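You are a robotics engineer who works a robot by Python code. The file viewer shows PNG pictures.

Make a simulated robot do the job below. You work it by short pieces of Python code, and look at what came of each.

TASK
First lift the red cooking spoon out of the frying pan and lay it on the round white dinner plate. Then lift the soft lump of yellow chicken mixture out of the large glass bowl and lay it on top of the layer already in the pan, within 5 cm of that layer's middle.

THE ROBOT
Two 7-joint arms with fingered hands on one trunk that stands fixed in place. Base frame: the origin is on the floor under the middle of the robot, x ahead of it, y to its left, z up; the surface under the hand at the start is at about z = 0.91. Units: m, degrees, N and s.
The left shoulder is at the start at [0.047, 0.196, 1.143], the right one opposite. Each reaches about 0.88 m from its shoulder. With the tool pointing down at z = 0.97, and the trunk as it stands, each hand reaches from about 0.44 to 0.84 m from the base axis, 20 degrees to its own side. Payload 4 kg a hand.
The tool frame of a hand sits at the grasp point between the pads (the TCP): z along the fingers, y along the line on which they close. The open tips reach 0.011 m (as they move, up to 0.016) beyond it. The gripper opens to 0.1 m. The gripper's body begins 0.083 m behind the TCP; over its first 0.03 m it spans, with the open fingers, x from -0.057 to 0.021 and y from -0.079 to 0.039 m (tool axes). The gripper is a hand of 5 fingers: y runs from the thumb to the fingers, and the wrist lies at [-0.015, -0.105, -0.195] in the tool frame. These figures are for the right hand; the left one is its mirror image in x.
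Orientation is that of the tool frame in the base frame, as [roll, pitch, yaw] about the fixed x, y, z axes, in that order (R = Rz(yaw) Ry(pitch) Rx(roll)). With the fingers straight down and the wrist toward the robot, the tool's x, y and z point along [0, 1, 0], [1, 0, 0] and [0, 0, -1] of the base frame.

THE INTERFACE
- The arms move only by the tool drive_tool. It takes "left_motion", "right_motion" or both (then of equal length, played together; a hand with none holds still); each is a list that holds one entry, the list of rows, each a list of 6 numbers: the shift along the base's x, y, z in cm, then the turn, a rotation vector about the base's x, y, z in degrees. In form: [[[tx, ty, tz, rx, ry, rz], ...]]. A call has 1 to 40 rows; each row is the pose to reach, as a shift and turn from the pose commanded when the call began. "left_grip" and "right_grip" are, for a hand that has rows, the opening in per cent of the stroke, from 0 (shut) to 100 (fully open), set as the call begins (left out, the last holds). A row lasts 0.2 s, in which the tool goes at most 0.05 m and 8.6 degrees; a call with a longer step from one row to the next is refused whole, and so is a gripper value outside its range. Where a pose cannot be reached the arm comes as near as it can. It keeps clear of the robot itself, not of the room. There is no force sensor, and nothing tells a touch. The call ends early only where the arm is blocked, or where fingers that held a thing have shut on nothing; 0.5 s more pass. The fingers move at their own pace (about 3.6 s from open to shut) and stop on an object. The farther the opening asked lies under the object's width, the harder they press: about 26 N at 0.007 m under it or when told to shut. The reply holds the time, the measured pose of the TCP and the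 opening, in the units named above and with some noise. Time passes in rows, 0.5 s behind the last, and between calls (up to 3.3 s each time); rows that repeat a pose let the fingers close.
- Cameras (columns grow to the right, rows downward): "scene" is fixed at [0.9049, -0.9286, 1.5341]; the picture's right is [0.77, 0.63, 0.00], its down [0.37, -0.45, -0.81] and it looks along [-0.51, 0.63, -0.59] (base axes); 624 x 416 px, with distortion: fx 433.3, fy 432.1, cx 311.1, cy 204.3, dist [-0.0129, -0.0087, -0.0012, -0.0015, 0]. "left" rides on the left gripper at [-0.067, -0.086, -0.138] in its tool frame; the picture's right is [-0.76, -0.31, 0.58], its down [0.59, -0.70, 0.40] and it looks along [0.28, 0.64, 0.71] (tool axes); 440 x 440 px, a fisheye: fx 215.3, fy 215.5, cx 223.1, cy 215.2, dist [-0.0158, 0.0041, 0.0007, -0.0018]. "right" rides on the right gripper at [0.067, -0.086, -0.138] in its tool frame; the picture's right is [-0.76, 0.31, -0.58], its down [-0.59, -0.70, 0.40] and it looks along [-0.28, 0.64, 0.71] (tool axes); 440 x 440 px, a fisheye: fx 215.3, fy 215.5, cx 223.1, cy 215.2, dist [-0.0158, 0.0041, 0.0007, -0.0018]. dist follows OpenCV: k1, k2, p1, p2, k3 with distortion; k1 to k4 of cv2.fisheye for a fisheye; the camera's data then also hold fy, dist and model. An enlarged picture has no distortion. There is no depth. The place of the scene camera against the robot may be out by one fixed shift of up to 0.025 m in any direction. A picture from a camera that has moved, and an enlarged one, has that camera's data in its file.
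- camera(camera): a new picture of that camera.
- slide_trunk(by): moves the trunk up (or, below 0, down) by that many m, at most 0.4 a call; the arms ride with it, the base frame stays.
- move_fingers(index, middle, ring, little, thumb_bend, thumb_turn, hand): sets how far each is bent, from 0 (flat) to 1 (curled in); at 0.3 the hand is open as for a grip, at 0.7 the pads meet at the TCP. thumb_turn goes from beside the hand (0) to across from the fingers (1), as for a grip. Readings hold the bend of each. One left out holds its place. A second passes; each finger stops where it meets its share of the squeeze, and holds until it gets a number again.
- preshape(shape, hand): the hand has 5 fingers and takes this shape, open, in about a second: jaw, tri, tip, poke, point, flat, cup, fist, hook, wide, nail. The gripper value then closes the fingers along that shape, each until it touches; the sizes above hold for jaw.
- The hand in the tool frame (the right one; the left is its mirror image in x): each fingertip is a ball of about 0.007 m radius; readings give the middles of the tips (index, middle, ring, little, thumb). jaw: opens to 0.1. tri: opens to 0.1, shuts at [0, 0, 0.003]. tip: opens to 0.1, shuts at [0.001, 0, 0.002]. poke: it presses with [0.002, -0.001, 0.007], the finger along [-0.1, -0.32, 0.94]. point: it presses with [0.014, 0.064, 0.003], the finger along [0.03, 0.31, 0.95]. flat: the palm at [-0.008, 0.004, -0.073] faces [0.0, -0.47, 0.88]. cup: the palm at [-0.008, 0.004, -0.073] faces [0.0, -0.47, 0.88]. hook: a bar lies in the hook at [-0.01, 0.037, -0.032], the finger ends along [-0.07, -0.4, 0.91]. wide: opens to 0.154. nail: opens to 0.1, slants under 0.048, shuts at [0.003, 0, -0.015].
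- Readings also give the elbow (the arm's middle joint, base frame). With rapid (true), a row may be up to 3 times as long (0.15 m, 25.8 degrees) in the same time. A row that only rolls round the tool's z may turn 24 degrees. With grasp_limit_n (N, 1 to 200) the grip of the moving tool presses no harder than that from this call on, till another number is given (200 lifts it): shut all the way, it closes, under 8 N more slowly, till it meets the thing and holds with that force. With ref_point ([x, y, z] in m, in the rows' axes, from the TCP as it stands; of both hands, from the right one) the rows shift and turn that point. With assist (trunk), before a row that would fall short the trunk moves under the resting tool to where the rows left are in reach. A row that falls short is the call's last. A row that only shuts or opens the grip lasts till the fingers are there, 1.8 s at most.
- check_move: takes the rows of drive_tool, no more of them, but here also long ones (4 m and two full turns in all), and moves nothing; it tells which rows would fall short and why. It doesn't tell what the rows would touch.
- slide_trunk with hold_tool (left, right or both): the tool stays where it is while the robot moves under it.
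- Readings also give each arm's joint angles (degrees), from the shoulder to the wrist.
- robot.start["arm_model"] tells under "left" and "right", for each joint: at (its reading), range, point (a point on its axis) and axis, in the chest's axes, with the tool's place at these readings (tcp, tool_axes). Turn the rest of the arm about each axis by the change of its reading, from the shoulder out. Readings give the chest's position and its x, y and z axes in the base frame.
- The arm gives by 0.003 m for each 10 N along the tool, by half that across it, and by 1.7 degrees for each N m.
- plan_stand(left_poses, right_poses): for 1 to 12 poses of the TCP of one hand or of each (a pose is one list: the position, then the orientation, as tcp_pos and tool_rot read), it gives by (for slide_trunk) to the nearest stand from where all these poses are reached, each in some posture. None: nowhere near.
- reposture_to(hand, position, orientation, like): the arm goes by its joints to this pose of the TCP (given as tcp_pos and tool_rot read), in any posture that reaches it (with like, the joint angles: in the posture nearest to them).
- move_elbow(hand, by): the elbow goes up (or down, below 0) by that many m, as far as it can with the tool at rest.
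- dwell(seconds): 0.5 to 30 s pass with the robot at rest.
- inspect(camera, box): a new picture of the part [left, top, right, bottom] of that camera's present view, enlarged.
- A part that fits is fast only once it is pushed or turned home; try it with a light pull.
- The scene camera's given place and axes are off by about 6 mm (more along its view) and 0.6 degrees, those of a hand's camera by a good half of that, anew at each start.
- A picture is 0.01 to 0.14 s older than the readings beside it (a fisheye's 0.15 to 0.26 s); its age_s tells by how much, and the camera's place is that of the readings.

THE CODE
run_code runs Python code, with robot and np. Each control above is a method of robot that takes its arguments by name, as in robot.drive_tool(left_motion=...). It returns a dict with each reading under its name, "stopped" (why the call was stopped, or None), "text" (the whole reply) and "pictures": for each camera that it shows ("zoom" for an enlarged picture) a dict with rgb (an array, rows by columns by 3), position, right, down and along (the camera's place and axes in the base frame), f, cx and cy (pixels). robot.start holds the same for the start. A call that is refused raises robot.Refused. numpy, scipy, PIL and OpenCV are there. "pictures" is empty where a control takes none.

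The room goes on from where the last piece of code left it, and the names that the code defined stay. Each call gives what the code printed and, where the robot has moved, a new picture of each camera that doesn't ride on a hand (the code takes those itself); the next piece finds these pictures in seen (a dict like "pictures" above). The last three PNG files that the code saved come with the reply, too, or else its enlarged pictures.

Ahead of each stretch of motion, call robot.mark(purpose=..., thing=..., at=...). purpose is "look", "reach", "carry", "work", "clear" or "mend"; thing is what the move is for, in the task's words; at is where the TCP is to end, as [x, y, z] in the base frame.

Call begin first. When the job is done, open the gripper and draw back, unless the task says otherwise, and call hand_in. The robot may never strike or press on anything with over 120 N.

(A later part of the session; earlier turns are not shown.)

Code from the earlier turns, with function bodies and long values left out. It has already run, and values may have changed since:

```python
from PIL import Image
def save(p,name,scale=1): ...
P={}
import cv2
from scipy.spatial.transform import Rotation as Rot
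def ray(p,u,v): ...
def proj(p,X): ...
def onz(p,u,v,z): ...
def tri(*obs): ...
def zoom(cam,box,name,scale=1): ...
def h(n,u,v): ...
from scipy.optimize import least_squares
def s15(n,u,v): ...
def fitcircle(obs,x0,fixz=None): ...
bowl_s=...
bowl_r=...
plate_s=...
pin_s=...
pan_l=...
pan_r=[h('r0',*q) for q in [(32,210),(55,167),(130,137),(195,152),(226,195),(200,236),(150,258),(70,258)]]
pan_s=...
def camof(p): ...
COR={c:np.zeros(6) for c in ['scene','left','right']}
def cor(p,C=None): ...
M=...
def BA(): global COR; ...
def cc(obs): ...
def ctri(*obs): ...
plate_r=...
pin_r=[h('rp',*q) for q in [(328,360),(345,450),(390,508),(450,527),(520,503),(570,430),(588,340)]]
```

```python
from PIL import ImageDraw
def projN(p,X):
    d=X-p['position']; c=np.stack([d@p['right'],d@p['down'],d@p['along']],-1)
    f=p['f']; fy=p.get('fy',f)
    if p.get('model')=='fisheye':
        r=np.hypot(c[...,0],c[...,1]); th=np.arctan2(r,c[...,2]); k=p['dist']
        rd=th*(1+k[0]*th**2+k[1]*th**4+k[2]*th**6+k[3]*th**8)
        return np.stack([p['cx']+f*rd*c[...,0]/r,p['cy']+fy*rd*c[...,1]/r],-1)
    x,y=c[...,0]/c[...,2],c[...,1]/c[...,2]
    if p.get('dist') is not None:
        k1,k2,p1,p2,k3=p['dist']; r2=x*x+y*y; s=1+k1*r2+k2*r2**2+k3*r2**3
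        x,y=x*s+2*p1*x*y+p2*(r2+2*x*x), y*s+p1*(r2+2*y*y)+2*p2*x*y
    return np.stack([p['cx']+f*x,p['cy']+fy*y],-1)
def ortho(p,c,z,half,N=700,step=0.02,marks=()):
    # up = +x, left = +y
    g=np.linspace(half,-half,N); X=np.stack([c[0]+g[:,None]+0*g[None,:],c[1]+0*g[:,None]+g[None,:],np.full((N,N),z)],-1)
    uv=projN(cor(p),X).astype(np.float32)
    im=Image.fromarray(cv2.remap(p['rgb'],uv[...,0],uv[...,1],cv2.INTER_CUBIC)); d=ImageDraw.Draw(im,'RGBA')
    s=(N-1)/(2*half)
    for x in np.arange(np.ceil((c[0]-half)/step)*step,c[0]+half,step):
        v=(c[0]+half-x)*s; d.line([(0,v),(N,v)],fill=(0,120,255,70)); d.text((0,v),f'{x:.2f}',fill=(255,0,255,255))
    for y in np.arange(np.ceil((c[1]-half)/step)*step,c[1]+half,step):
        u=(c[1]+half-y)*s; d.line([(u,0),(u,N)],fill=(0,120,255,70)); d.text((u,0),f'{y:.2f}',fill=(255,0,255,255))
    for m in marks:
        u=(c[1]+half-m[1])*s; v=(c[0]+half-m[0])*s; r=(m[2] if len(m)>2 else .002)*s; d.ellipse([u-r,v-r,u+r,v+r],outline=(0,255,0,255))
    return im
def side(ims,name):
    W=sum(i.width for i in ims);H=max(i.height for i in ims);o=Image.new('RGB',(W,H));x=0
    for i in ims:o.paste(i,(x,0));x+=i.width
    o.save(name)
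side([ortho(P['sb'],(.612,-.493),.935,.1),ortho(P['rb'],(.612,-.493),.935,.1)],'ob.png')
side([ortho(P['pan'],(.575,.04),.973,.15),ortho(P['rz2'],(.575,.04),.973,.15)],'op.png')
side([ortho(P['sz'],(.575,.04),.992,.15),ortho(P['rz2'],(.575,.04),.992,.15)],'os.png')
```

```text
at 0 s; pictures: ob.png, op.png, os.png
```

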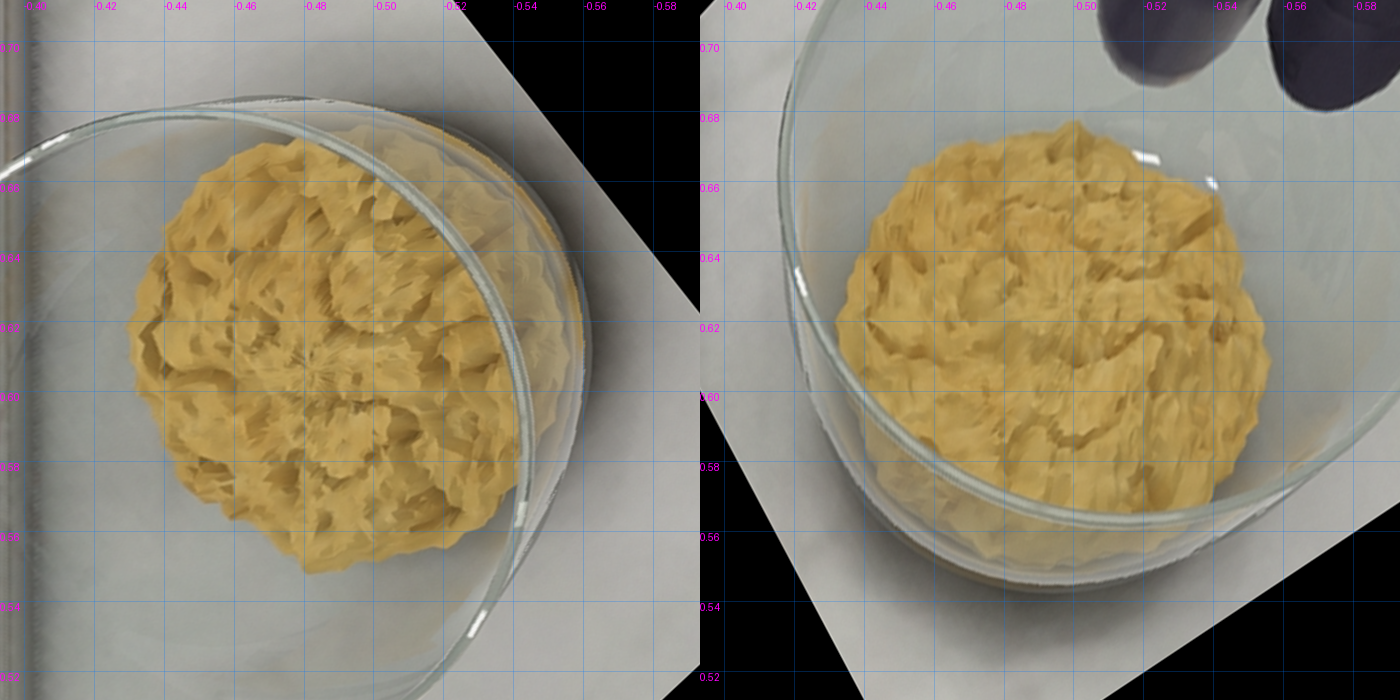

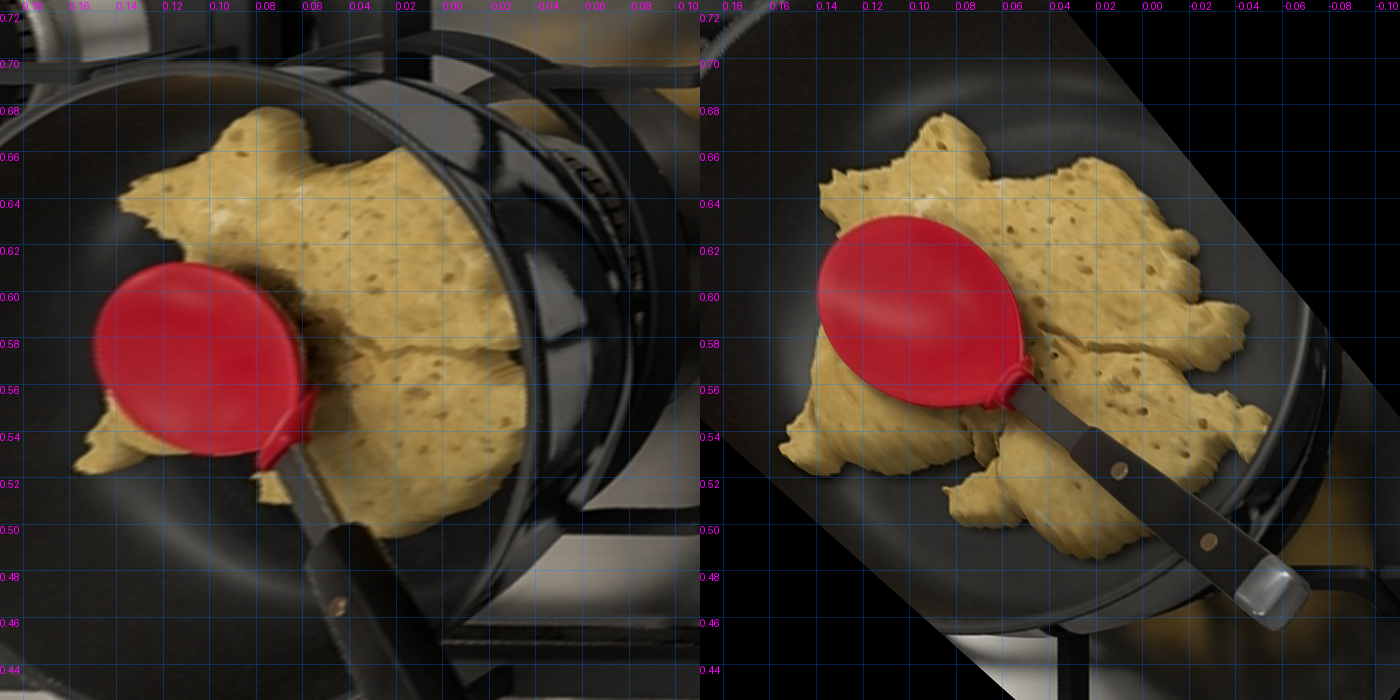

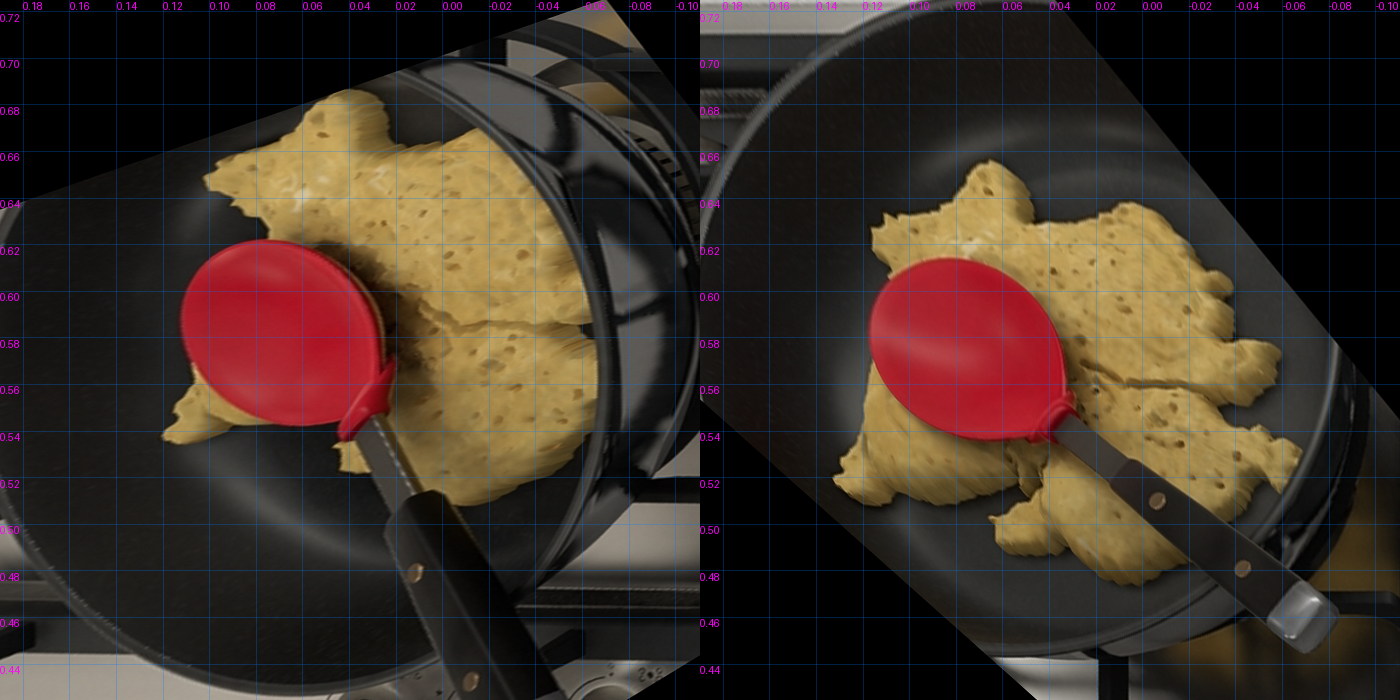

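```python
from scipy.spatial.transform import Slerp
from scipy.interpolate import PchipInterpolator, CubicSpline
def RPY(e): return Rot.from_euler('xyz',e,degrees=True)
CMD={s:(np.array(robot.start[s+'_tcp_pos']),RPY(robot.start[s+'_tool_rot'])) for s in('left','right')}
def torows(hand,poses,base=None):
    p0,R0=base or CMD[hand]
    return [[ [float(v) for v in np.r_[(p-p0)*100,(R*R0.inv()).as_rotvec(degrees=True)]] for p,R in poses]]
def path(start,wps,n=None,v=0.035,w=6.0,ease=True):
    pts=[start]+[(np.array(p,float),R) for p,R in wps]
    seg=[max(np.linalg.norm(b[0]-a[0])/v,np.degrees((b[1]*a[1].inv()).magnitude())/w,1e-3) for a,b in zip(pts,pts[1:])]
    t=np.r_[0,np.cumsum(seg)]
    sp=PchipInterpolator(t,np.array([p for p,R in pts])); sl=Slerp(t,Rot.concatenate([R for p,R in pts]))
    if n is None: n=int(np.ceil(t[-1]*(1.25 if ease else 1)))+(1 if ease else 0)
    a=np.arange(1,n+1)/n
    if ease: a=0.5*a+0.5*(3*a**2-2*a**3)
    tt=np.clip(a*t[-1],0,t[-1])
    return [(sp(x),sl(x)) for x in tt]
LAST={}
def show(r,hands=('right',)):
    print('t',r['clock'],'stopped',r['stopped'])
    for s in hands:
        print(s,r[s+'_tcp_pos'],r[s+'_tool_rot'],'cmd',CMD[s][0].round(4),CMD[s][1].as_euler('xyz',degrees=True).round(1),'gap',r[s+'_finger_gap'],'bend',r[s+'_bend'],'\n tips',r[s+'_fingertips'],'\n q',r[s+'_joint angles'],'elbow',r[s+'_elbow'])
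def drive(right=None,left=None,**kw):
    a=dict(kw)
    if right: a['right_motion']=torows('right',right)
    if left: a['left_motion']=torows('left',left)
    r=robot.drive_tool(**a)
    if right: CMD['right']=right[-1]
    if left: CMD['left']=left[-1]
    LAST.update(r); show(r,[s for s,x in(('right',right),('left',left)) if x])
    if r['stopped']: print(r['text'])
    return r
r1=np.array([0.4613,-0.068,1.0247]); u=np.array([0.622,0.783,0]); u/=np.linalg.norm(u); nrm=np.array([u[1],-u[0],0])
for q in [(283,285),(268,385),(278,180),(225,480)]:
    X=onz(*cc([h('lz2',*q)])[0],1.004); print('rim s,lat',((X-r1)@u).round(4),((X-r1)@nrm).round(4))
def Rtool(yaw,tilt=0,pitch=0):
    # tilt: tool x dips by that; pitch: turn about tool x
    return RPY([180,0,yaw])*Rot.from_euler('y',-tilt,degrees=True)*Rot.from_euler('x',pitch,degrees=True)
yawS=np.degrees(np.arctan2(u[1],u[0])); Rg=Rtool(yawS,8); print(yawS,Rg.as_matrix().round(3))
pg=r1+np.array([0,0,-0.004])
pre=pg+np.array([0,0,0.06])
pl=np.array([0.333,-0.611,0.948])-0.15*u
print(robot.check_move(right_motion=torows('right',[(np.array([.42,-.2,1.17]),Rtool(65,5)),(pre,Rg),(pg,Rg),(pg+[0,0,.1],Rg),(pl+[0,0,.1],Rg),(pl,Rg)]),left_motion=torows('left',[(np.array([.42,.36,1.22]),Rtool(90))]*6))['text'])
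```

```text
rim s,lat 0.0202 0.0136
rim s,lat 0.0236 -0.0119
rim s,lat 0.0211 0.0414
rim s,lat 0.0326 -0.0369
51.537052934272566 [[ 0.616  0.783 -0.087]
 [ 0.775 -0.622 -0.109]
 [-0.139  0.    -0.99 ]]
right hand would fall short: row 2, 3, 4, 5 (row 2: joint 2, 6 at its end (1 is at the shoulder); short by 0.056 m and 4.0 degrees; another posture of the arm reaches the last pose; with assist the robot looks for a place from which the rows are in reach)
left fingertips at the last pose, as now bent (base frame): [[0.475, 0.354, 1.221], [0.477, 0.371, 1.217], [0.478, 0.388, 1.221], [0.474, 0.403, 1.242], [0.362, 0.36, 1.218]]
right fingertips at the last pose, as now bent (base frame): [[0.286, -0.757, 0.948], [0.277, -0.772, 0.946], [0.267, -0.785, 0.953], [0.256, -0.791, 0.976], [0.194, -0.692, 0.946]]
at 0 s; pictures: scene
```

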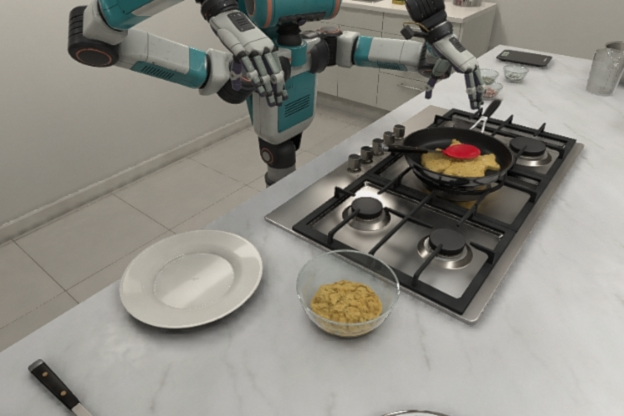

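```python
AM=robot.start['arm_model']
CH=(np.array(robot.start['chest position']),np.array(robot.start['chest axes']).T)
def fk(hand,q,ch=None,pts=False):
    m=AM[hand]; ch=ch or CH
    R=np.eye(3); t=np.zeros(3); out=[];ax=[]
    for i in range(7):
        a=np.array(m['axis'][i]);a=a/np.linalg.norm(a); p=np.array(m['point'][i])
        out.append(ch[0]+ch[1]@(R@p+t)); ax.append(ch[1]@R@a)
        Ri=cv2.Rodrigues(a*np.radians(q[i]-m['at'][i]))[0]
        t=t+R@(p-Ri@p); R=R@Ri
    pos=ch[0]+ch[1]@(R@np.array(m['tcp'])+t); Rt=ch[1]@R@np.array(m['tool_axes']).T
    return (pos,Rt,np.array(out),np.array(ax)) if pts else (pos,Rt)
def ik(hand,p,R,q0,ch=None,mid=0.0):
    lo,hi=np.array(AM[hand]['range']).T; Rm=R.as_matrix(); q0=np.clip(np.array(q0,float),lo+.01,hi-.01)
    def res(q):
        a,b=fk(hand,q,ch)
        return np.r_[(a-p)*1000,Rot.from_matrix(b@Rm.T).as_rotvec()*300,(q-q0)*0.004,mid*((q-(lo+hi)/2)/((hi-lo)/2))**4]
    s=least_squares(res,q0,bounds=(lo,hi),max_nfev=60)
    return s.x,np.linalg.norm(s.fun[:6]),np.minimum(s.x-lo,hi-s.x).min()
q0=np.array(robot.start['right_joint angles']); print(fk('right',q0,pts=True)[:3])
targets={'grasp':(pg,Rg),'lift':(pg+[0,0,.07],Rg),'plate':(pl,Rg),'plate90':(np.array([.333,-.761,.948]),Rtool(90,5)),'plate20':(np.array([.333-.15*.94,-.611-.15*.34,.948]),Rtool(20,5)),'bowl':(np.array([.613,-.493,.94]),Rtool(75)),'bowlup':(np.array([.613,-.493,1.08]),Rtool(75)),'pan':(np.array([.578,.045,1.0]),Rtool(115)),'panup':(np.array([.578,.045,1.08]),Rtool(115))}
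for dz in [0,.1,.2,.3]:
    ch=(CH[0]+[0,0,dz],CH[1]); print('dz',dz)
    for n,(p,R) in targets.items():
        q,e,mg=ik('right',p,R,q0,ch,mid=1.0); print('  ',n,q.round(0),round(e,1),round(mg,1),'elbow',fk('right',q,ch,True)[2][3].round(2))
def pose6(p,R): return [float(x) for x in np.r_[p,R.as_euler('xyz',degrees=True)]]
print(robot.plan_stand(right_poses=[pose6(*targets[k]) for k in['grasp','lift','plate','bowl','bowlup','pan','panup']])['text'])
```

```text
(array([ 0.33791111, -0.4005081 ,  1.23750046]), array([[-1.19544300e-03,  1.00004374e+00, -1.17512829e-03],
       [ 9.99999552e-01,  1.24586813e-03,  6.40848693e-04],
       [ 7.22706380e-04, -1.17478169e-03, -1.00004417e+00]]), array([[ 0.04773274, -0.12620199,  1.14288499],
       [ 0.04772563, -0.19720199,  1.14287789],
       [ 0.01270377, -0.28508315,  1.18341442],
       [-0.04427424, -0.49173888,  1.29602352],
       [ 0.04501621, -0.48390877,  1.35219091],
       [ 0.23296951, -0.41576295,  1.43249463],
       [ 0.26603086, -0.41564639,  1.388533  ]]))
dz 0
   grasp [ -66.  147.   84.  122.   78. -108.  119.] 41.7 0.0 elbow [ 0.34 -0.36  1.24]
   lift [ -61.  147.   90.  119.   84. -112.  115.] 43.1 0.0 elbow [ 0.33 -0.36  1.27]
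   plate [ 65. 125. -80. 100.  82. -39.  24.] 0.0 22.4 elbow [-0.1  -0.5   1.23]
   plate90 [ 79. 104. -80.  65. 119. -55. -48.] 0.0 43.4 elbow [-0.   -0.54  1.16]
   plate20 [ 73. 131. -82. 120.  60. -63.  72.] 0.0 16.1 elbow [-0.14 -0.48  1.22]
   bowl [ 57.  62. -34.  81.  55. -72.  23.] 0.0 42.5 elbow [ 0.2  -0.49  1.05]
   bowlup [-32. 123.  30.  77. 103. -51.  25.] 0.0 24.0 elbow [ 0.19 -0.48  1.29]
   pan [-66. 147.  75. 107.  71. -53.  59.] 52.2 0.0 elbow [ 0.34 -0.36  1.23]
   panup [-66. 147.  87. 104.  78. -63.  52.] 50.4 0.0 elbow [ 0.34 -0.36  1.24]
dz 0.1
   grasp [-66. 147.  68. 125.  71. -94. 126.] 55.8 0.0 elbow [ 0.34 -0.36  1.33]
   lift [ -66.  147.   79.  123.   77. -104.  122.] 43.8 0.0 elbow [ 0.34 -0.36  1.34]
   plate [ 49. 118. -87.  97.  66. -19.  47.] 0.0 29.2 elbow [-0.04 -0.51  1.34]
   plate90 [  83.  100. -101.   62.  134.  -42.  -60.] 0.0 30.0 elbow [ 0.02 -0.54  1.24]
   plate20 [ 55. 123. -91. 118.  44. -47.  96.] 0.0 23.6 elbow [-0.08 -0.5   1.35]
   bowl [ 49.  61. -39.  78.  53. -59.  25.] 0.0 55.8 elbow [ 0.19 -0.49  1.13]
   bowlup [ 70.  66. -48.  81.  61. -73.  25.] 0.0 42.4 elbow [ 0.2  -0.5   1.19]
   pan [-66. 147.  61. 110.  60. -41.  70.] 74.2 0.0 elbow [ 0.34 -0.36  1.33]
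   panup [-66. 147.  72. 108.  69. -50.  61.] 54.8 0.0 elbow [ 0.34 -0.36  1.33]
dz 0.2
   grasp [-66. 147.  53. 126.  62. -80. 132.] 88.6 0.0 elbow [ 0.34 -0.36  1.42]
   lift [-66. 147.  64. 126.  69. -90. 128.] 63.8 0.0 elbow [ 0.34 -0.36  1.43]
   plate [  53.  106. -102.   90.   32.  -14.   81.] 0.0 40.8 elbow [-0.01 -0.53  1.38]
   plate90 [ 15.  88. -55.  51. -12.  35.  96.] 0.0 48.6 elbow [ 0.07 -0.54  1.31]
   plate20 [ 45. 110. -97. 110.  26. -42. 119.] 0.0 34.4 elbow [-0.01 -0.53  1.41]
   bowl [ 43.  55. -40.  69.  50. -48.  24.] 0.0 67.0 elbow [ 0.19 -0.47  1.19]
   bowlup [ 50.  62. -35.  80.  54. -65.  24.] 0.0 49.8 elbow [ 0.19 -0.49  1.23]
   pan [-66. 147.  49. 112.  44. -32.  84.] 117.1 0.0 elbow [ 0.34 -0.36  1.42]
   panup [-64. 147.  39. 107. 164.  14. -39.] 148.3 0.0 elbow [ 0.34 -0.37  1.42]
dz 0.3
   grasp [  15.   -5.  -31.  104.  -38. -104.   54.] 0.0 11.3 elbow [ 0.13 -0.15  1.11]
   lift [-66. 147.  49. 126.  60. -76. 133.] 101.8 0.0 elbow [ 0.34 -0.36  1.52]
   plate [ 13.  91. -76.  76. -23. -13. 144.] 0.0 27.9 elbow [ 0.06 -0.54  1.42]
   plate90 [ 35.  66. -84.  17.   4.  45.  82.] 0.0 15.5 elbow [ 0.13 -0.5   1.3 ]
   plate20 [ 18.  95. -83.  97.  13. -39. 140.] 0.0 32.2 elbow [ 0.05 -0.54  1.44]
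   bowl [ 41.  46. -43.  51.  50. -35.  17.] 0.0 49.2 elbow [ 0.22 -0.43  1.25]
   bowlup [ 45.  58. -40.  73.  51. -52.  25.] 0.0 62.7 elbow [ 0.19 -0.48  1.31]
   pan [ 50.  16. -65.  82.  25. -60.  36.] 0.0 38.6 elbow [ 0.29 -0.26  1.21]
   panup [ 58.  19. -68.  91.  32. -68.  41.] 0.0 42.0 elbow [ 0.32 -0.28  1.25]
by: 0.2
at 0 s; pictures: scene
```

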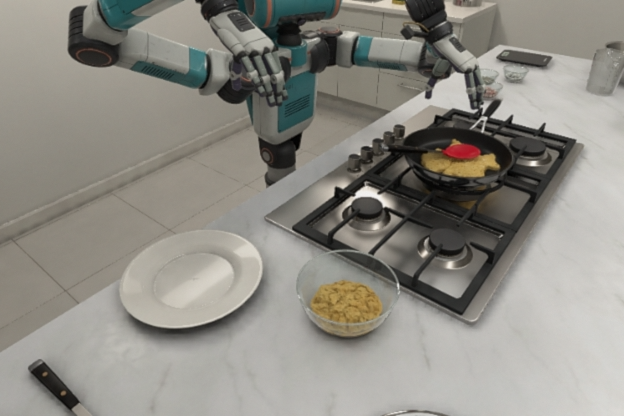

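```python
rng=np.random.default_rng(0)
def allik(hand,p,R,ch,n=25):
    lo,hi=np.array(AM[hand]['range']).T; S=[]
    for i in range(n):
        q,e,mg=ik(hand,p,R,rng.uniform(lo,hi),ch,mid=2.0)
        if e<1:
            q,e,mg=ik(hand,p,R,q,ch,mid=2.0)
            if all(np.abs(q-s[0]).max()>25 for s in S): S.append((q,mg))
    return sorted(S,key=lambda s:-s[1])
for dz in [0,.1,.2,.3]:
    ch=(CH[0]+[0,0,dz],CH[1])
    for nm,R in [('t8',Rg),('t0',Rtool(yawS,0)),('t8p15',Rtool(yawS,8,-15))]:
        print('dz',dz,nm)
        for q,mg in allik('right',pg,R,ch): print('    ',q.round(0),round(mg,1),'elbow',fk('right',q,ch,True)[2][3].round(2))
```

```text
dz 0 t8
     [ 133.   18. -117.  116.  -88.   92.  -56.] 23.1 elbow [ 0.32 -0.28  1.34]
     [ 133.   19. -117.  116.   91.  -92.  124.] 22.7 elbow [ 0.32 -0.28  1.33]
dz 0 t0
     [ 131.   24. -114.  121.  -94.   90.  -50.] 22.7 elbow [ 0.32 -0.31  1.32]
     [ 131.   24. -114.  121.   85.  -91.  130.] 22.7 elbow [ 0.32 -0.31  1.32]
dz 0 t8p15
     [ 137.   10. -122.  121.  -95.   94.  -46.] 20.6 elbow [ 0.31 -0.23  1.36]
     [ 136.   10. -122.  121.   85.  -95.  134.] 19.9 elbow [ 0.32 -0.23  1.36]
dz 0.1 t8
     [ 120.   17. -120.  117. -101.   91.  -47.] 24.5 elbow [ 0.36 -0.27  1.37]
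     [ 118.   17. -119.  117.   78.  -92.  132.] 23.0 elbow [ 0.36 -0.27  1.36]
dz 0.1 t0
     [ 118.   22. -119.  123. -108.   89.  -41.] 21.5 elbow [ 0.36 -0.3   1.36]
     [ 115.   23. -116.  123.   71.  -92.  138.] 21.5 elbow [ 0.36 -0.31  1.34]
dz 0.1 t8p15
     [ 123.    6. -127.  120. -105.   95.  -36.] 19.6 elbow [ 0.36 -0.21  1.39]
     [ 121.    8. -126.  120.   73.  -97.  144.] 17.9 elbow [ 0.36 -0.22  1.38]
     [  22.  -18.  -33.  120.  -64. -111.   27.] 3.7 elbow [ 0.17 -0.07  0.94]
     [  23.  -17.  -33.  120.  117.  112. -152.] 2.8 elbow [ 0.17 -0.08  0.94]
dz 0.2 t8
     [ 104.   16. -123.  113. -114.   91.  -43.] 23.9 elbow [ 0.38 -0.26  1.38]
     [ 101.   18. -119.  113.   63.  -95.  135.] 20.2 elbow [ 0.38 -0.28  1.36]
     [  18.  -16.  -25.  113.  -49. -111.   37.] 3.7 elbow [ 0.15 -0.09  1.03]
     [  18.  -15.  -25.  113.  131.  111. -143.] 3.6 elbow [ 0.15 -0.09  1.03]
dz 0.2 t0
     [ 103.   20. -121.  118. -122.   90.  -37.] 25.1 elbow [ 0.38 -0.29  1.37]
     [  96.   23. -114.  118.   54.  -96.  139.] 19.1 elbow [ 0.37 -0.31  1.34]
     [  16.  -13.  -25.  118.  137.  108. -139.] 6.7 elbow [ 0.13 -0.11  1.02]
     [  16.  -13.  -25.  118.  -42. -109.   42.] 6.2 elbow [ 0.14 -0.11  1.02]
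dz 0.2 t8p15
     [ 107.    5. -131.  114. -118.   97.  -31.] 15.9 elbow [ 0.39 -0.2   1.39]
     [ 103.    8. -127.  114.   59. -102.  146.] 13.1 elbow [ 0.39 -0.22  1.37]
     [  13.  -11.  -34.  114.  -58. -102.   43.] 11.5 elbow [ 0.12 -0.11  1.02]
dz 0.3 t8
     [  89.   15. -123.  104. -127.   91.  -43.] 24.2 elbow [ 0.38 -0.26  1.39]
     [  82.   19. -114.  104.   46.  -97.  131.] 18.0 elbow [ 0.37 -0.28  1.35]
     [  13.   -8.  -29.  104.  -41. -102.   52.] 13.2 elbow [ 0.12 -0.14  1.11]
     [  12.  -10.  -27.  104.  137.  100. -130.] 13.0 elbow [ 0.12 -0.12  1.11]
dz 0.3 t0
     [  88.   19. -123.  109. -135.   89.  -37.] 24.5 elbow [ 0.38 -0.28  1.38]
     [  75.   25. -107.  109.   35.  -98.  132.] 17.2 elbow [ 0.35 -0.31  1.32]
     [ 11.  -4. -29. 109. -35. -98.  57.] 17.1 elbow [ 0.11 -0.16  1.11]
     [   9.   -8.  -26.  109.  142.   95. -127.] 15.3 elbow [ 0.1  -0.14  1.11]
dz 0.3 t8p15
     [  9.  -5. -36. 103. -54. -94.  59.] 17.7 elbow [ 0.1  -0.15  1.11]
     [   8.   -7.  -35.  103.  125.   93. -122.] 16.5 elbow [ 0.09 -0.14  1.11]
     [  90.    5. -132.  103. -131.   99.  -32.] 14.8 elbow [ 0.39 -0.2   1.39]
     [  82.   11. -123.  103.   40. -106.  141.] 9.2 elbow [ 0.38 -0.24  1.35]
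at 0 s; pictures: none, as the robot has not moved
```

```python
Lpark=(np.array([.45,.36,1.18]),Rtool(90))
def chk(poses,left=True):
    a=dict(right_motion=torows('right',poses))
    if left: a['left_motion']=torows('left',[Lpark]*len(poses))
    t=robot.check_move(**a)['text']; return ' | '.join(l for l in t.split('\n') if 'fingertips' not in l)
tail=[(pre,Rg),(pg,Rg),(pg+[0,0,.07],Rg),(pl+[0,0,.1],Rg),(pl,Rg)]
print('direct',chk(tail))
for via,yaw in [([.42,-.3,1.1],80),([.48,-.3,1.1],80),([.5,-.35,1.08],90),([.45,-.35,1.12],60),([.55,-.3,1.15],70),([.46,-.2,1.09],80),([.40,-.38,1.1],60)]:
    print(via,yaw,chk([(np.array(via),Rtool(yaw))]+tail))
qg=np.array([133,19,-117,116,91,-92,124.])
for a in np.linspace(0,1,6):
    p,R,pt,ax=fk('right',q0+(qg-q0)*a,pts=True); print(p.round(3),Rot.from_matrix(R).as_euler('xyz',degrees=True).round(0),pt[3].round(2))
```

```text
direct right hand would fall short: row 1, 2, 3 (row 1: joint 2, 6 at its end (1 is at the shoulder); short by 0.048 m and 5.0 degrees; another posture of the arm reaches the last pose; with assist the robot looks for a place from which the rows are in reach)
[0.42, -0.3, 1.1] 80 right hand would fall short: row 2, 3, 4, 5 (row 2: joint 2, 6 at its end (1 is at the shoulder); short by 0.043 m and 5.0 degrees; another posture of the arm reaches the last pose; with assist the robot looks for a place from which the rows are in reach)
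[0.48, -0.3, 1.1] 80 right hand would fall short: row 2, 3, 4, 5 (row 2: joint 1, 2, 6 at its end (1 is at the shoulder); short by 0.044 m and 5.0 degrees; another posture of the arm reaches the last pose; with assist the robot looks for a place from which the rows are in reach)
[0.5, -0.35, 1.08] 90 right hand would fall short: row 2, 3, 4, 5 (row 2: joint 1, 2, 6 at its end (1 is at the shoulder); short by 0.042 m and 6.0 degrees; another posture of the arm reaches the last pose; with assist the robot looks for a place from which the rows are in reach)
[0.45, -0.35, 1.12] 60 right hand would fall short: row 2, 3, 4, 5 (row 2: joint 2, 6 at its end (1 is at the shoulder); short by 0.047 m and 2.0 degrees; another posture of the arm reaches the last pose; with assist the robot looks for a place from which the rows are in reach)
[0.55, -0.3, 1.15] 70 right hand would fall short: row 2, 3, 4, 5 (row 2: joint 2, 6 at its end (1 is at the shoulder); short by 0.055 m and 4.0 degrees; another posture of the arm reaches the last pose; with assist the robot looks for a place from which the rows are in reach)
[0.46, -0.2, 1.09] 80 right hand would fall short: row 2, 3, 4, 5 (row 2: joint 2 at its end (1 is at the shoulder); short by 0.037 m and 7.0 degrees; another posture of the arm reaches the last pose; with assist the robot looks for a place from which the rows are in reach)
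[0.4, -0.38, 1.1] 60 right hand would fall short: row 2, 3, 4, 5 (row 2: joint 2, 6 at its end (1 is at the shoulder); short by 0.046 m and 2.0 degrees; another posture of the arm reaches the last pose; with assist the robot looks for a place from which the rows are in reach)
[ 0.338 -0.401  1.238] [-180.   -0.   90.] [-0.04 -0.49  1.3 ]
[ 0.379 -0.374  1.15 ] [-170.  -24.   78.] [ 0.02 -0.54  1.19]
[ 0.428 -0.269  1.095] [-152.  -31.   69.] [ 0.13 -0.53  1.14]
[ 0.444 -0.145  1.064] [-145.  -22.   66.] [ 0.24 -0.48  1.16]
[ 0.442 -0.068  1.033] [-154.   -4.   63.] [ 0.32 -0.39  1.24]
[ 0.464 -0.071  1.023] [180.   7.  51.] [ 0.32 -0.28  1.34]
at 0 s; pictures: scene
```

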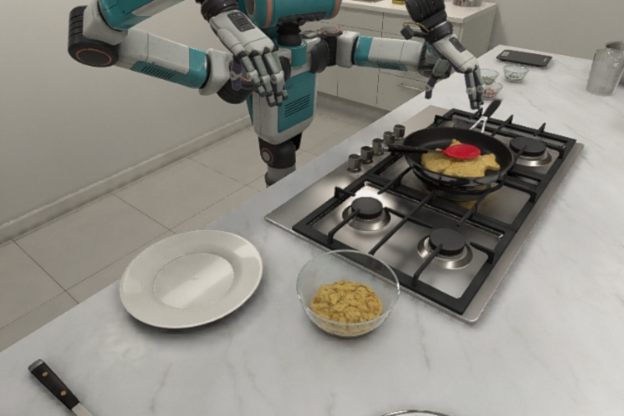

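```python
def sim(q,poses,ch,mid=0.05,verbose=5):
    out=[]
    for i,(p,R) in enumerate(poses):
        qn,e,mg=ik('right',p,R,q,ch,mid=mid); out.append((qn,e,mg,np.abs(qn-q).max())); q=qn
    return q,max(o[1] for o in out),min(o[2] for o in out),max(o[3] for o in out)
def platepose(yaw,d=0.155,z=0.948,tilt=5):
    return (np.array([.333,-.611,z])-d*np.array([np.cos(np.radians(yaw)),np.sin(np.radians(yaw)),0]),Rtool(yaw,tilt))
for dz,qs in [(0,[133,19,-117,116,91,-92,124.]),(.2,[101,18,-119,113,63,-95,135.])]:
    ch=(CH[0]+[0,0,dz],CH[1])
    qp=ik('right',pre,Rg,qs,ch,mid=2); print('dz',dz,'pre',qp[0].round(0),qp[1:])
    for yaw in [51,75,90,110]:
        pp=platepose(yaw)
        q,e,mg,st=sim(np.array(qs),path((pg,Rg),[(pg+[0,0,.07],Rg),(pp[0]+[0,0,.1],pp[1]),pp]),ch)
        print('  plate',yaw,q.round(0),round(e,1),round(mg),round(st),fk('right',q,ch,True)[2][3].round(2))
        q,e,mg,st=sim(q,path(pp,[(pp[0]+[0,0,.08],pp[1]),targets['bowlup'],targets['bowl']]),ch)
        print('     bowl',q.round(0),round(e,1),round(mg),round(st),fk('right',q,ch,True)[2][3].round(2))
        q,e,mg,st=sim(q,path(targets['bowl'],[targets['bowlup'],targets['panup'],targets['pan']]),ch)
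        print('     pan',q.round(0),round(e,1),round(mg),round(st),fk('right',q,ch,True)[2][3].round(2))
print(robot.check_move(left_motion=torows('left',[Lpark]))['text'])
```

```text
dz 0 pre [ 139.   19. -115.  113.   98.  -94.  117.] (np.float64(0.0066247186147779), np.float64(20.56481046458309))
  plate 51 [ 136.  126. -102.   98.   59.  -79.    6.] 0.0 1 13 [-0.08 -0.49  1.02]
     bowl [ 104.   70. -104.   81.   75.  -53.   33.] 0.0 22 6 [ 0.19 -0.51  1.16]
     pan [107.  24. -96.  98.  70. -64.  56.] 0.0 41 5 [ 0.37 -0.31  1.2 ]
  plate 75 [ 138.  115. -107.   77.   78.  -72.  -25.] 0.0 8 13 [-0.03 -0.52  1.06]
     bowl [ 107.   70. -107.   81.   75.  -52.   33.] 0.0 32 6 [ 0.19 -0.51  1.16]
     pan [108.  24. -97.  98.  71. -63.  56.] 0.0 41 5 [ 0.37 -0.31  1.21]
  plate 90 [ 137.  105. -113.   63.   95.  -70.  -45.] 0.0 10 13 [ 0.01 -0.54  1.09]
     bowl [ 108.   70. -109.   81.   76.  -51.   33.] 0.0 34 8 [ 0.19 -0.51  1.17]
     pan [108.  23. -98.  98.  71. -62.  56.] 0.0 39 5 [ 0.37 -0.31  1.21]
  plate 110 [ 118.   87. -115.   41.  126.  -72.  -74.] 0.0 13 14 [ 0.09 -0.54  1.15]
     bowl [ 109.   70. -110.   81.   76.  -51.   34.] 0.0 32 11 [ 0.19 -0.51  1.17]
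     pan [109.  23. -99.  98.  72. -62.  57.] 0.0 38 5 [ 0.37 -0.31  1.22]
dz 0.2 pre [ 112.   17. -119.  116.   73.  -93.  134.] (np.float64(0.010267507473983398), np.float64(21.926404794968363))
  plate 51 [  79.  110. -118.   88.   55.  -16.   50.] 1.3 0 42 [-0.04 -0.53  1.35]
     bowl [ 68.  62. -85.  69.  61. -35.  38.] 0.0 30 6 [ 0.21 -0.49  1.26]
     pan [ 75.  22. -88.  93.  42. -61.  54.] 0.0 38 5 [ 0.36 -0.3   1.23]
  plate 75 [ 133.  111. -143.   65.  103.  -35.  -37.] 0.0 3 14 [-0.02 -0.52  1.26]
     bowl [  87.   60. -117.   69.   68.  -25.   46.] 0.0 9 9 [ 0.24 -0.48  1.3 ]
     pan [  87.   21. -104.   93.   47.  -52.   65.] 0.0 31 5 [ 0.37 -0.29  1.29]
  plate 90 [ 108.   91. -147.   54.  164.  -32.  -81.] 10.9 0 22 [ 0.06 -0.54  1.32]
     bowl [  82.   61. -108.   69.   66.  -28.   44.] 0.7 0 16 [ 0.23 -0.48  1.29]
     pan [  84.   22. -100.   93.   46.  -55.   62.] 0.0 38 5 [ 0.37 -0.3   1.28]
  plate 110 [  55.   67.  -88.   11.  164.  -65. -101.] 6.0 0 16 [ 0.17 -0.5   1.24]
     bowl [ 72.  31. -59.   2.  87. -43. -26.] 97.3 0 9 [ 0.34 -0.35  1.24]
     pan [ 80. -21. -62.   2.  59. -54.  -5.] 177.9 0 6 [ 0.35 -0.05  1.28]
every row is in reach
left fingertips at the last pose, as now bent (base frame): [[0.505, 0.354, 1.181], [0.507, 0.371, 1.177], [0.508, 0.388, 1.181], [0.504, 0.403, 1.202], [0.392, 0.36, 1.178]]
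at 0 s; pictures: scene
```

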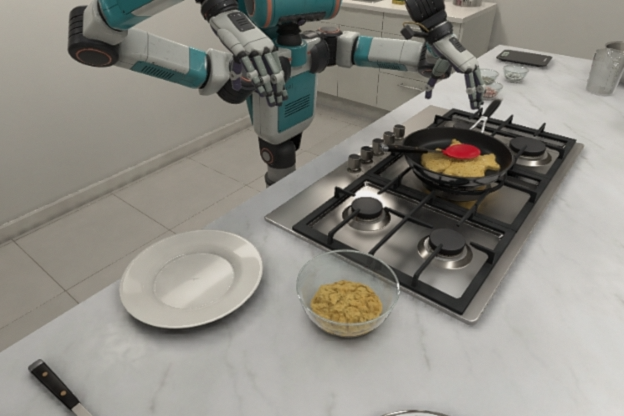

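```python
qpre=np.array([139.,19,-115,113,98,-94,117])
def jpath(qa,qb,n,via=None):
    out=[]
    for a in np.arange(1,n+1)/n:
        q=qa+(qb-qa)*a+(0 if via is None else 4*a*(1-a)*np.array(via))
        p,R=fk('right',q); out.append((p,Rot.from_matrix(R)))
    return out
tail=[(pre,Rg),(pg,Rg),(pg+[0,0,.07],Rg),(platepose(85)[0]+[0,0,.1],platepose(85)[1]),platepose(85)]
for via in [None,[10,0,0,0,0,0,0],[20,0,0,0,0,0,0],[20,0,-20,0,0,0,0],[10,10,0,0,0,0,0]]:
    jp=jpath(q0,qpre,10,via)
    print(via,chk(jp[:-1]+tail)); print('   ',[list(p.round(2)) for p,R in jp[1::3]])
```

```text
None every row is in reach
    [[np.float64(0.38), np.float64(-0.37), np.float64(1.16)], [np.float64(0.44), np.float64(-0.21), np.float64(1.11)], [np.float64(0.44), np.float64(-0.07), np.float64(1.08)]]
[10, 0, 0, 0, 0, 0, 0] every row is in reach
    [[np.float64(0.37), np.float64(-0.37), np.float64(1.2)], [np.float64(0.44), np.float64(-0.21), np.float64(1.18)], [np.float64(0.44), np.float64(-0.07), np.float64(1.12)]]
[20, 0, 0, 0, 0, 0, 0] every row is in reach
    [[np.float64(0.36), np.float64(-0.37), np.float64(1.23)], [np.float64(0.43), np.float64(-0.21), np.float64(1.24)], [np.float64(0.44), np.float64(-0.07), np.float64(1.17)]]
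[20, 0, -20, 0, 0, 0, 0] every row is in reach
    [[np.float64(0.37), np.float64(-0.38), np.float64(1.16)], [np.float64(0.44), np.float64(-0.22), np.float64(1.12)], [np.float64(0.45), np.float64(-0.11), np.float64(1.09)]]
[10, 10, 0, 0, 0, 0, 0] every row is in reach
    [[np.float64(0.35), np.float64(-0.4), np.float64(1.21)], [np.float64(0.43), np.float64(-0.27), np.float64(1.18)], [np.float64(0.45), np.float64(-0.1), np.float64(1.13)]]
at 0 s; pictures: scene
```

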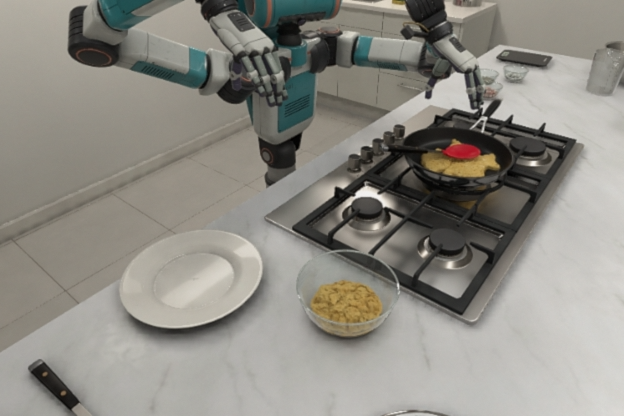

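```python
n=20
a=np.arange(1,n+1)/n; a=0.6*a+0.4*(3*a**2-2*a**3)
pe,Re=fk('right',qpre); dR=(Rg*Rot.from_matrix(Re).inv()).as_rotvec()
RP=[]
for x in a:
    p,R=fk('right',q0+(qpre-q0)*x+4*x*(1-x)*np.array([10,0,0,0,0,0,0]))
    RP.append((p+(pre-pe)*x,Rot.from_rotvec(dR*x)*Rot.from_matrix(R)))
LP=path(CMD['left'],[Lpark],n=14); LP+= [LP[-1]]*(n-len(LP))
def steps(hand,ps):
    ps=[CMD[hand]]+ps
    return max(np.linalg.norm(b[0]-a[0]) for a,b in zip(ps,ps[1:])),max(np.degrees((b[1]*a[1].inv()).magnitude()) for a,b in zip(ps,ps[1:]))
print(steps('right',RP),steps('left',LP))
t=robot.check_move(right_motion=torows('right',RP+tail),left_motion=torows('left',LP+[LP[-1]]*len(tail)))['text']; print(t)
def grab(cam,name,box=None,scale=2):
    if box is None: P[name]=robot.camera(camera=cam)['pictures'][cam]
    else: P[name]=robot.inspect(camera=cam,box=box)['pictures']['zoom']
    P[name]['cam']=cam; save(P[name],name+'.png',scale); return P[name]
if t.startswith('every row') and steps('right',RP)[1]<8.5:
    robot.mark(purpose='reach',thing='red cooking spoon',at=[float(v) for v in pg])
    drive(right=RP,left=LP,right_grip=55)
    grab('right','r1'); grab('right','r1z',[150,190,290,330])
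```

```text
(np.float64(0.03899993967908492), np.float64(6.827382380074236)) (np.float64(0.03228634431296025), np.float64(1.2478695837044543e-15))
every row is in reach
left fingertips at the last pose, as now bent (base frame): [[0.505, 0.354, 1.181], [0.507, 0.371, 1.177], [0.508, 0.388, 1.181], [0.504, 0.403, 1.202], [0.392, 0.36, 1.178]]
right fingertips at the last pose, as now bent (base frame): [[0.374, -0.763, 0.948], [0.375, -0.781, 0.946], [0.374, -0.797, 0.951], [0.368, -0.81, 0.974], [0.261, -0.76, 0.946]]
t 5.1 stopped None
right [0.4612, -0.0662, 1.0807] [-180.0, 8.3, 51.6] cmd [ 0.4613 -0.068   1.0807] [180.    8.   51.5] gap 0.0565 bend [0.48, 0.48, 0.48, 0.48, 0.48, 1.0] 
 tips [[0.0064, 0.0337, 0.0038], [-0.0106, 0.0355, 0.0039], [-0.0269, 0.0351, 0.0012], [-0.043, 0.0362, -0.0126], [0.0003, -0.0351, 0.0028]] 
 q [130.4, 22.2, -105.0, 112.4, 92.2, -103.8, 117.9] elbow [0.3222, -0.2976, 1.3242]
left [0.4486, 0.3599, 1.1815] [-179.9, 0.0, 90.0] cmd [0.45 0.36 1.18] [-180.    0.   90.] gap 0.0999 bend [0.3, 0.3, 0.3, 0.3, 0.3, 0.98] 
 tips [[-0.0065, 0.0556, 0.0], [0.011, 0.0563, 0.0044], [0.0273, 0.0581, -0.0001], [0.0426, 0.0544, -0.0209], [-0.0005, -0.0579, 0.0028]] 
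 q [103.5, 76.7, -55.7, 112.5, 86.5, -98.2, 33.7] elbow [0.1453, 0.5247, 1.1753]
at 5 s; pictures: scene, r1.png, r1z.png
```

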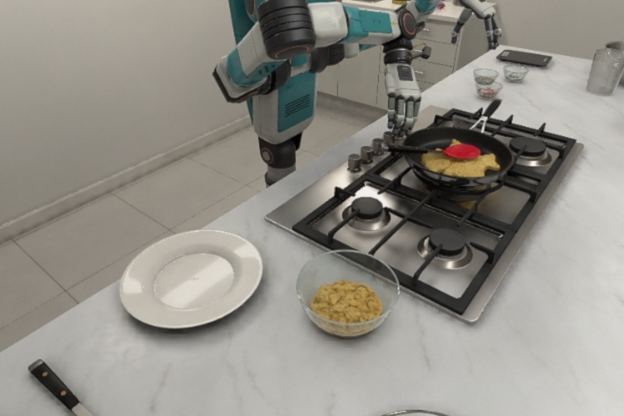

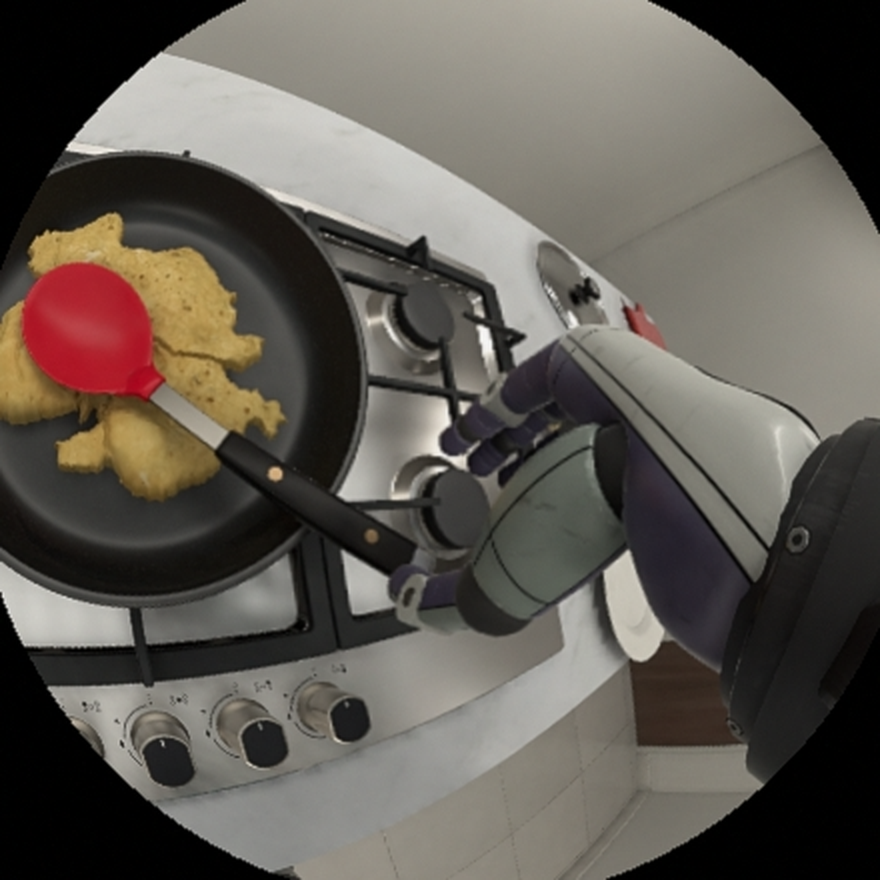

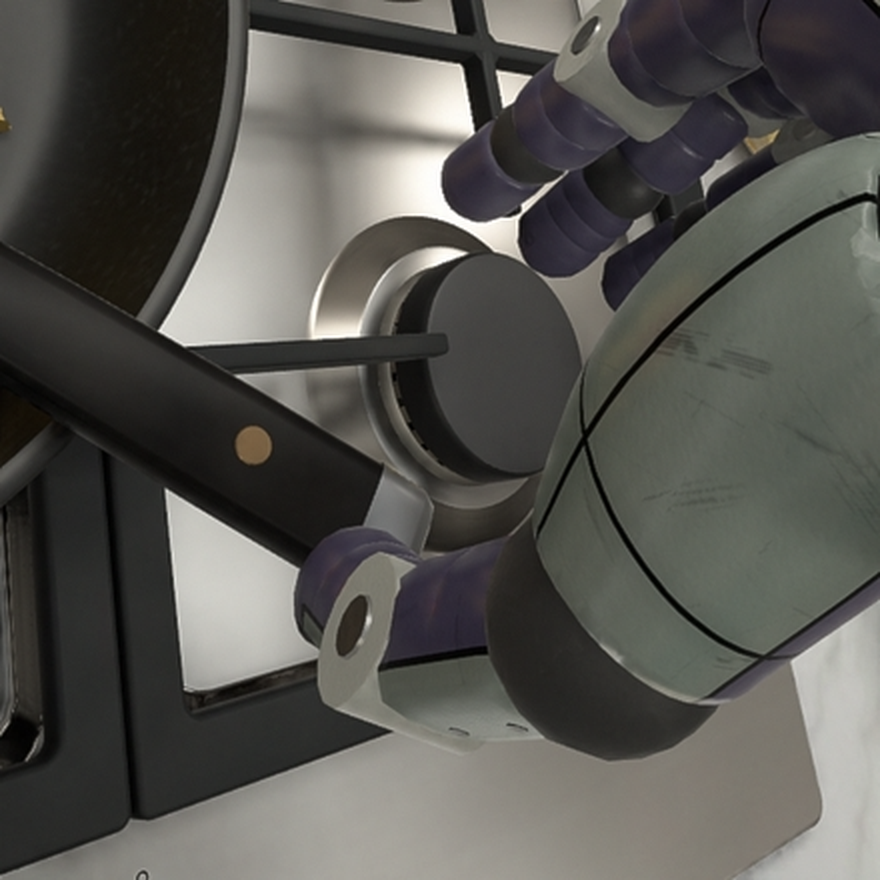

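```python
print(onz(*cc([h('r1z',253,445)])[0],1.0247), onz(*cc([h('r1',275,473)])[0],1.0132))
print(ctri(*M['r1'],h('r1z',253,445)))
r=robot.camera(camera='right'); print(r['text'])
def tipsW(r=None):
    r=r or LAST
    return np.array(r['right_tcp_pos'])+RPY(r['right_tool_rot']).apply(np.array(r['right_fingertips']))
def overlay(name,pts,scale=2,rad=None,out=None):
    p=cor(P[name]); im=Image.fromarray(p['rgb']); im=im.resize((int(im.width*scale),int(im.height*scale)),Image.LANCZOS); d=ImageDraw.Draw(im)
    for X in pts:
        q=(proj(p,X)+.5)*scale-.5; d.ellipse([q[0]-3,q[1]-3,q[0]+3,q[1]+3],outline=(0,255,0))
    im.save((out or name)+'.png')
overlay('r1z',list(tipsW())+[r1])
grab('scene','s1',[365,90,465,165]); overlay('s1',list(tipsW())+[r1])
grab('left','l1')
```

```text
[ 0.45748107 -0.07178318  1.0247    ] [ 0.49311851 -0.02692024  1.0132    ]
(array([ 0.4602, -0.0691,  1.026 ]), [0.0019, 0.0004, 0.0015, 0.0033])
taken
at 5 s; pictures: r1z.png, s1.png, l1.png
```

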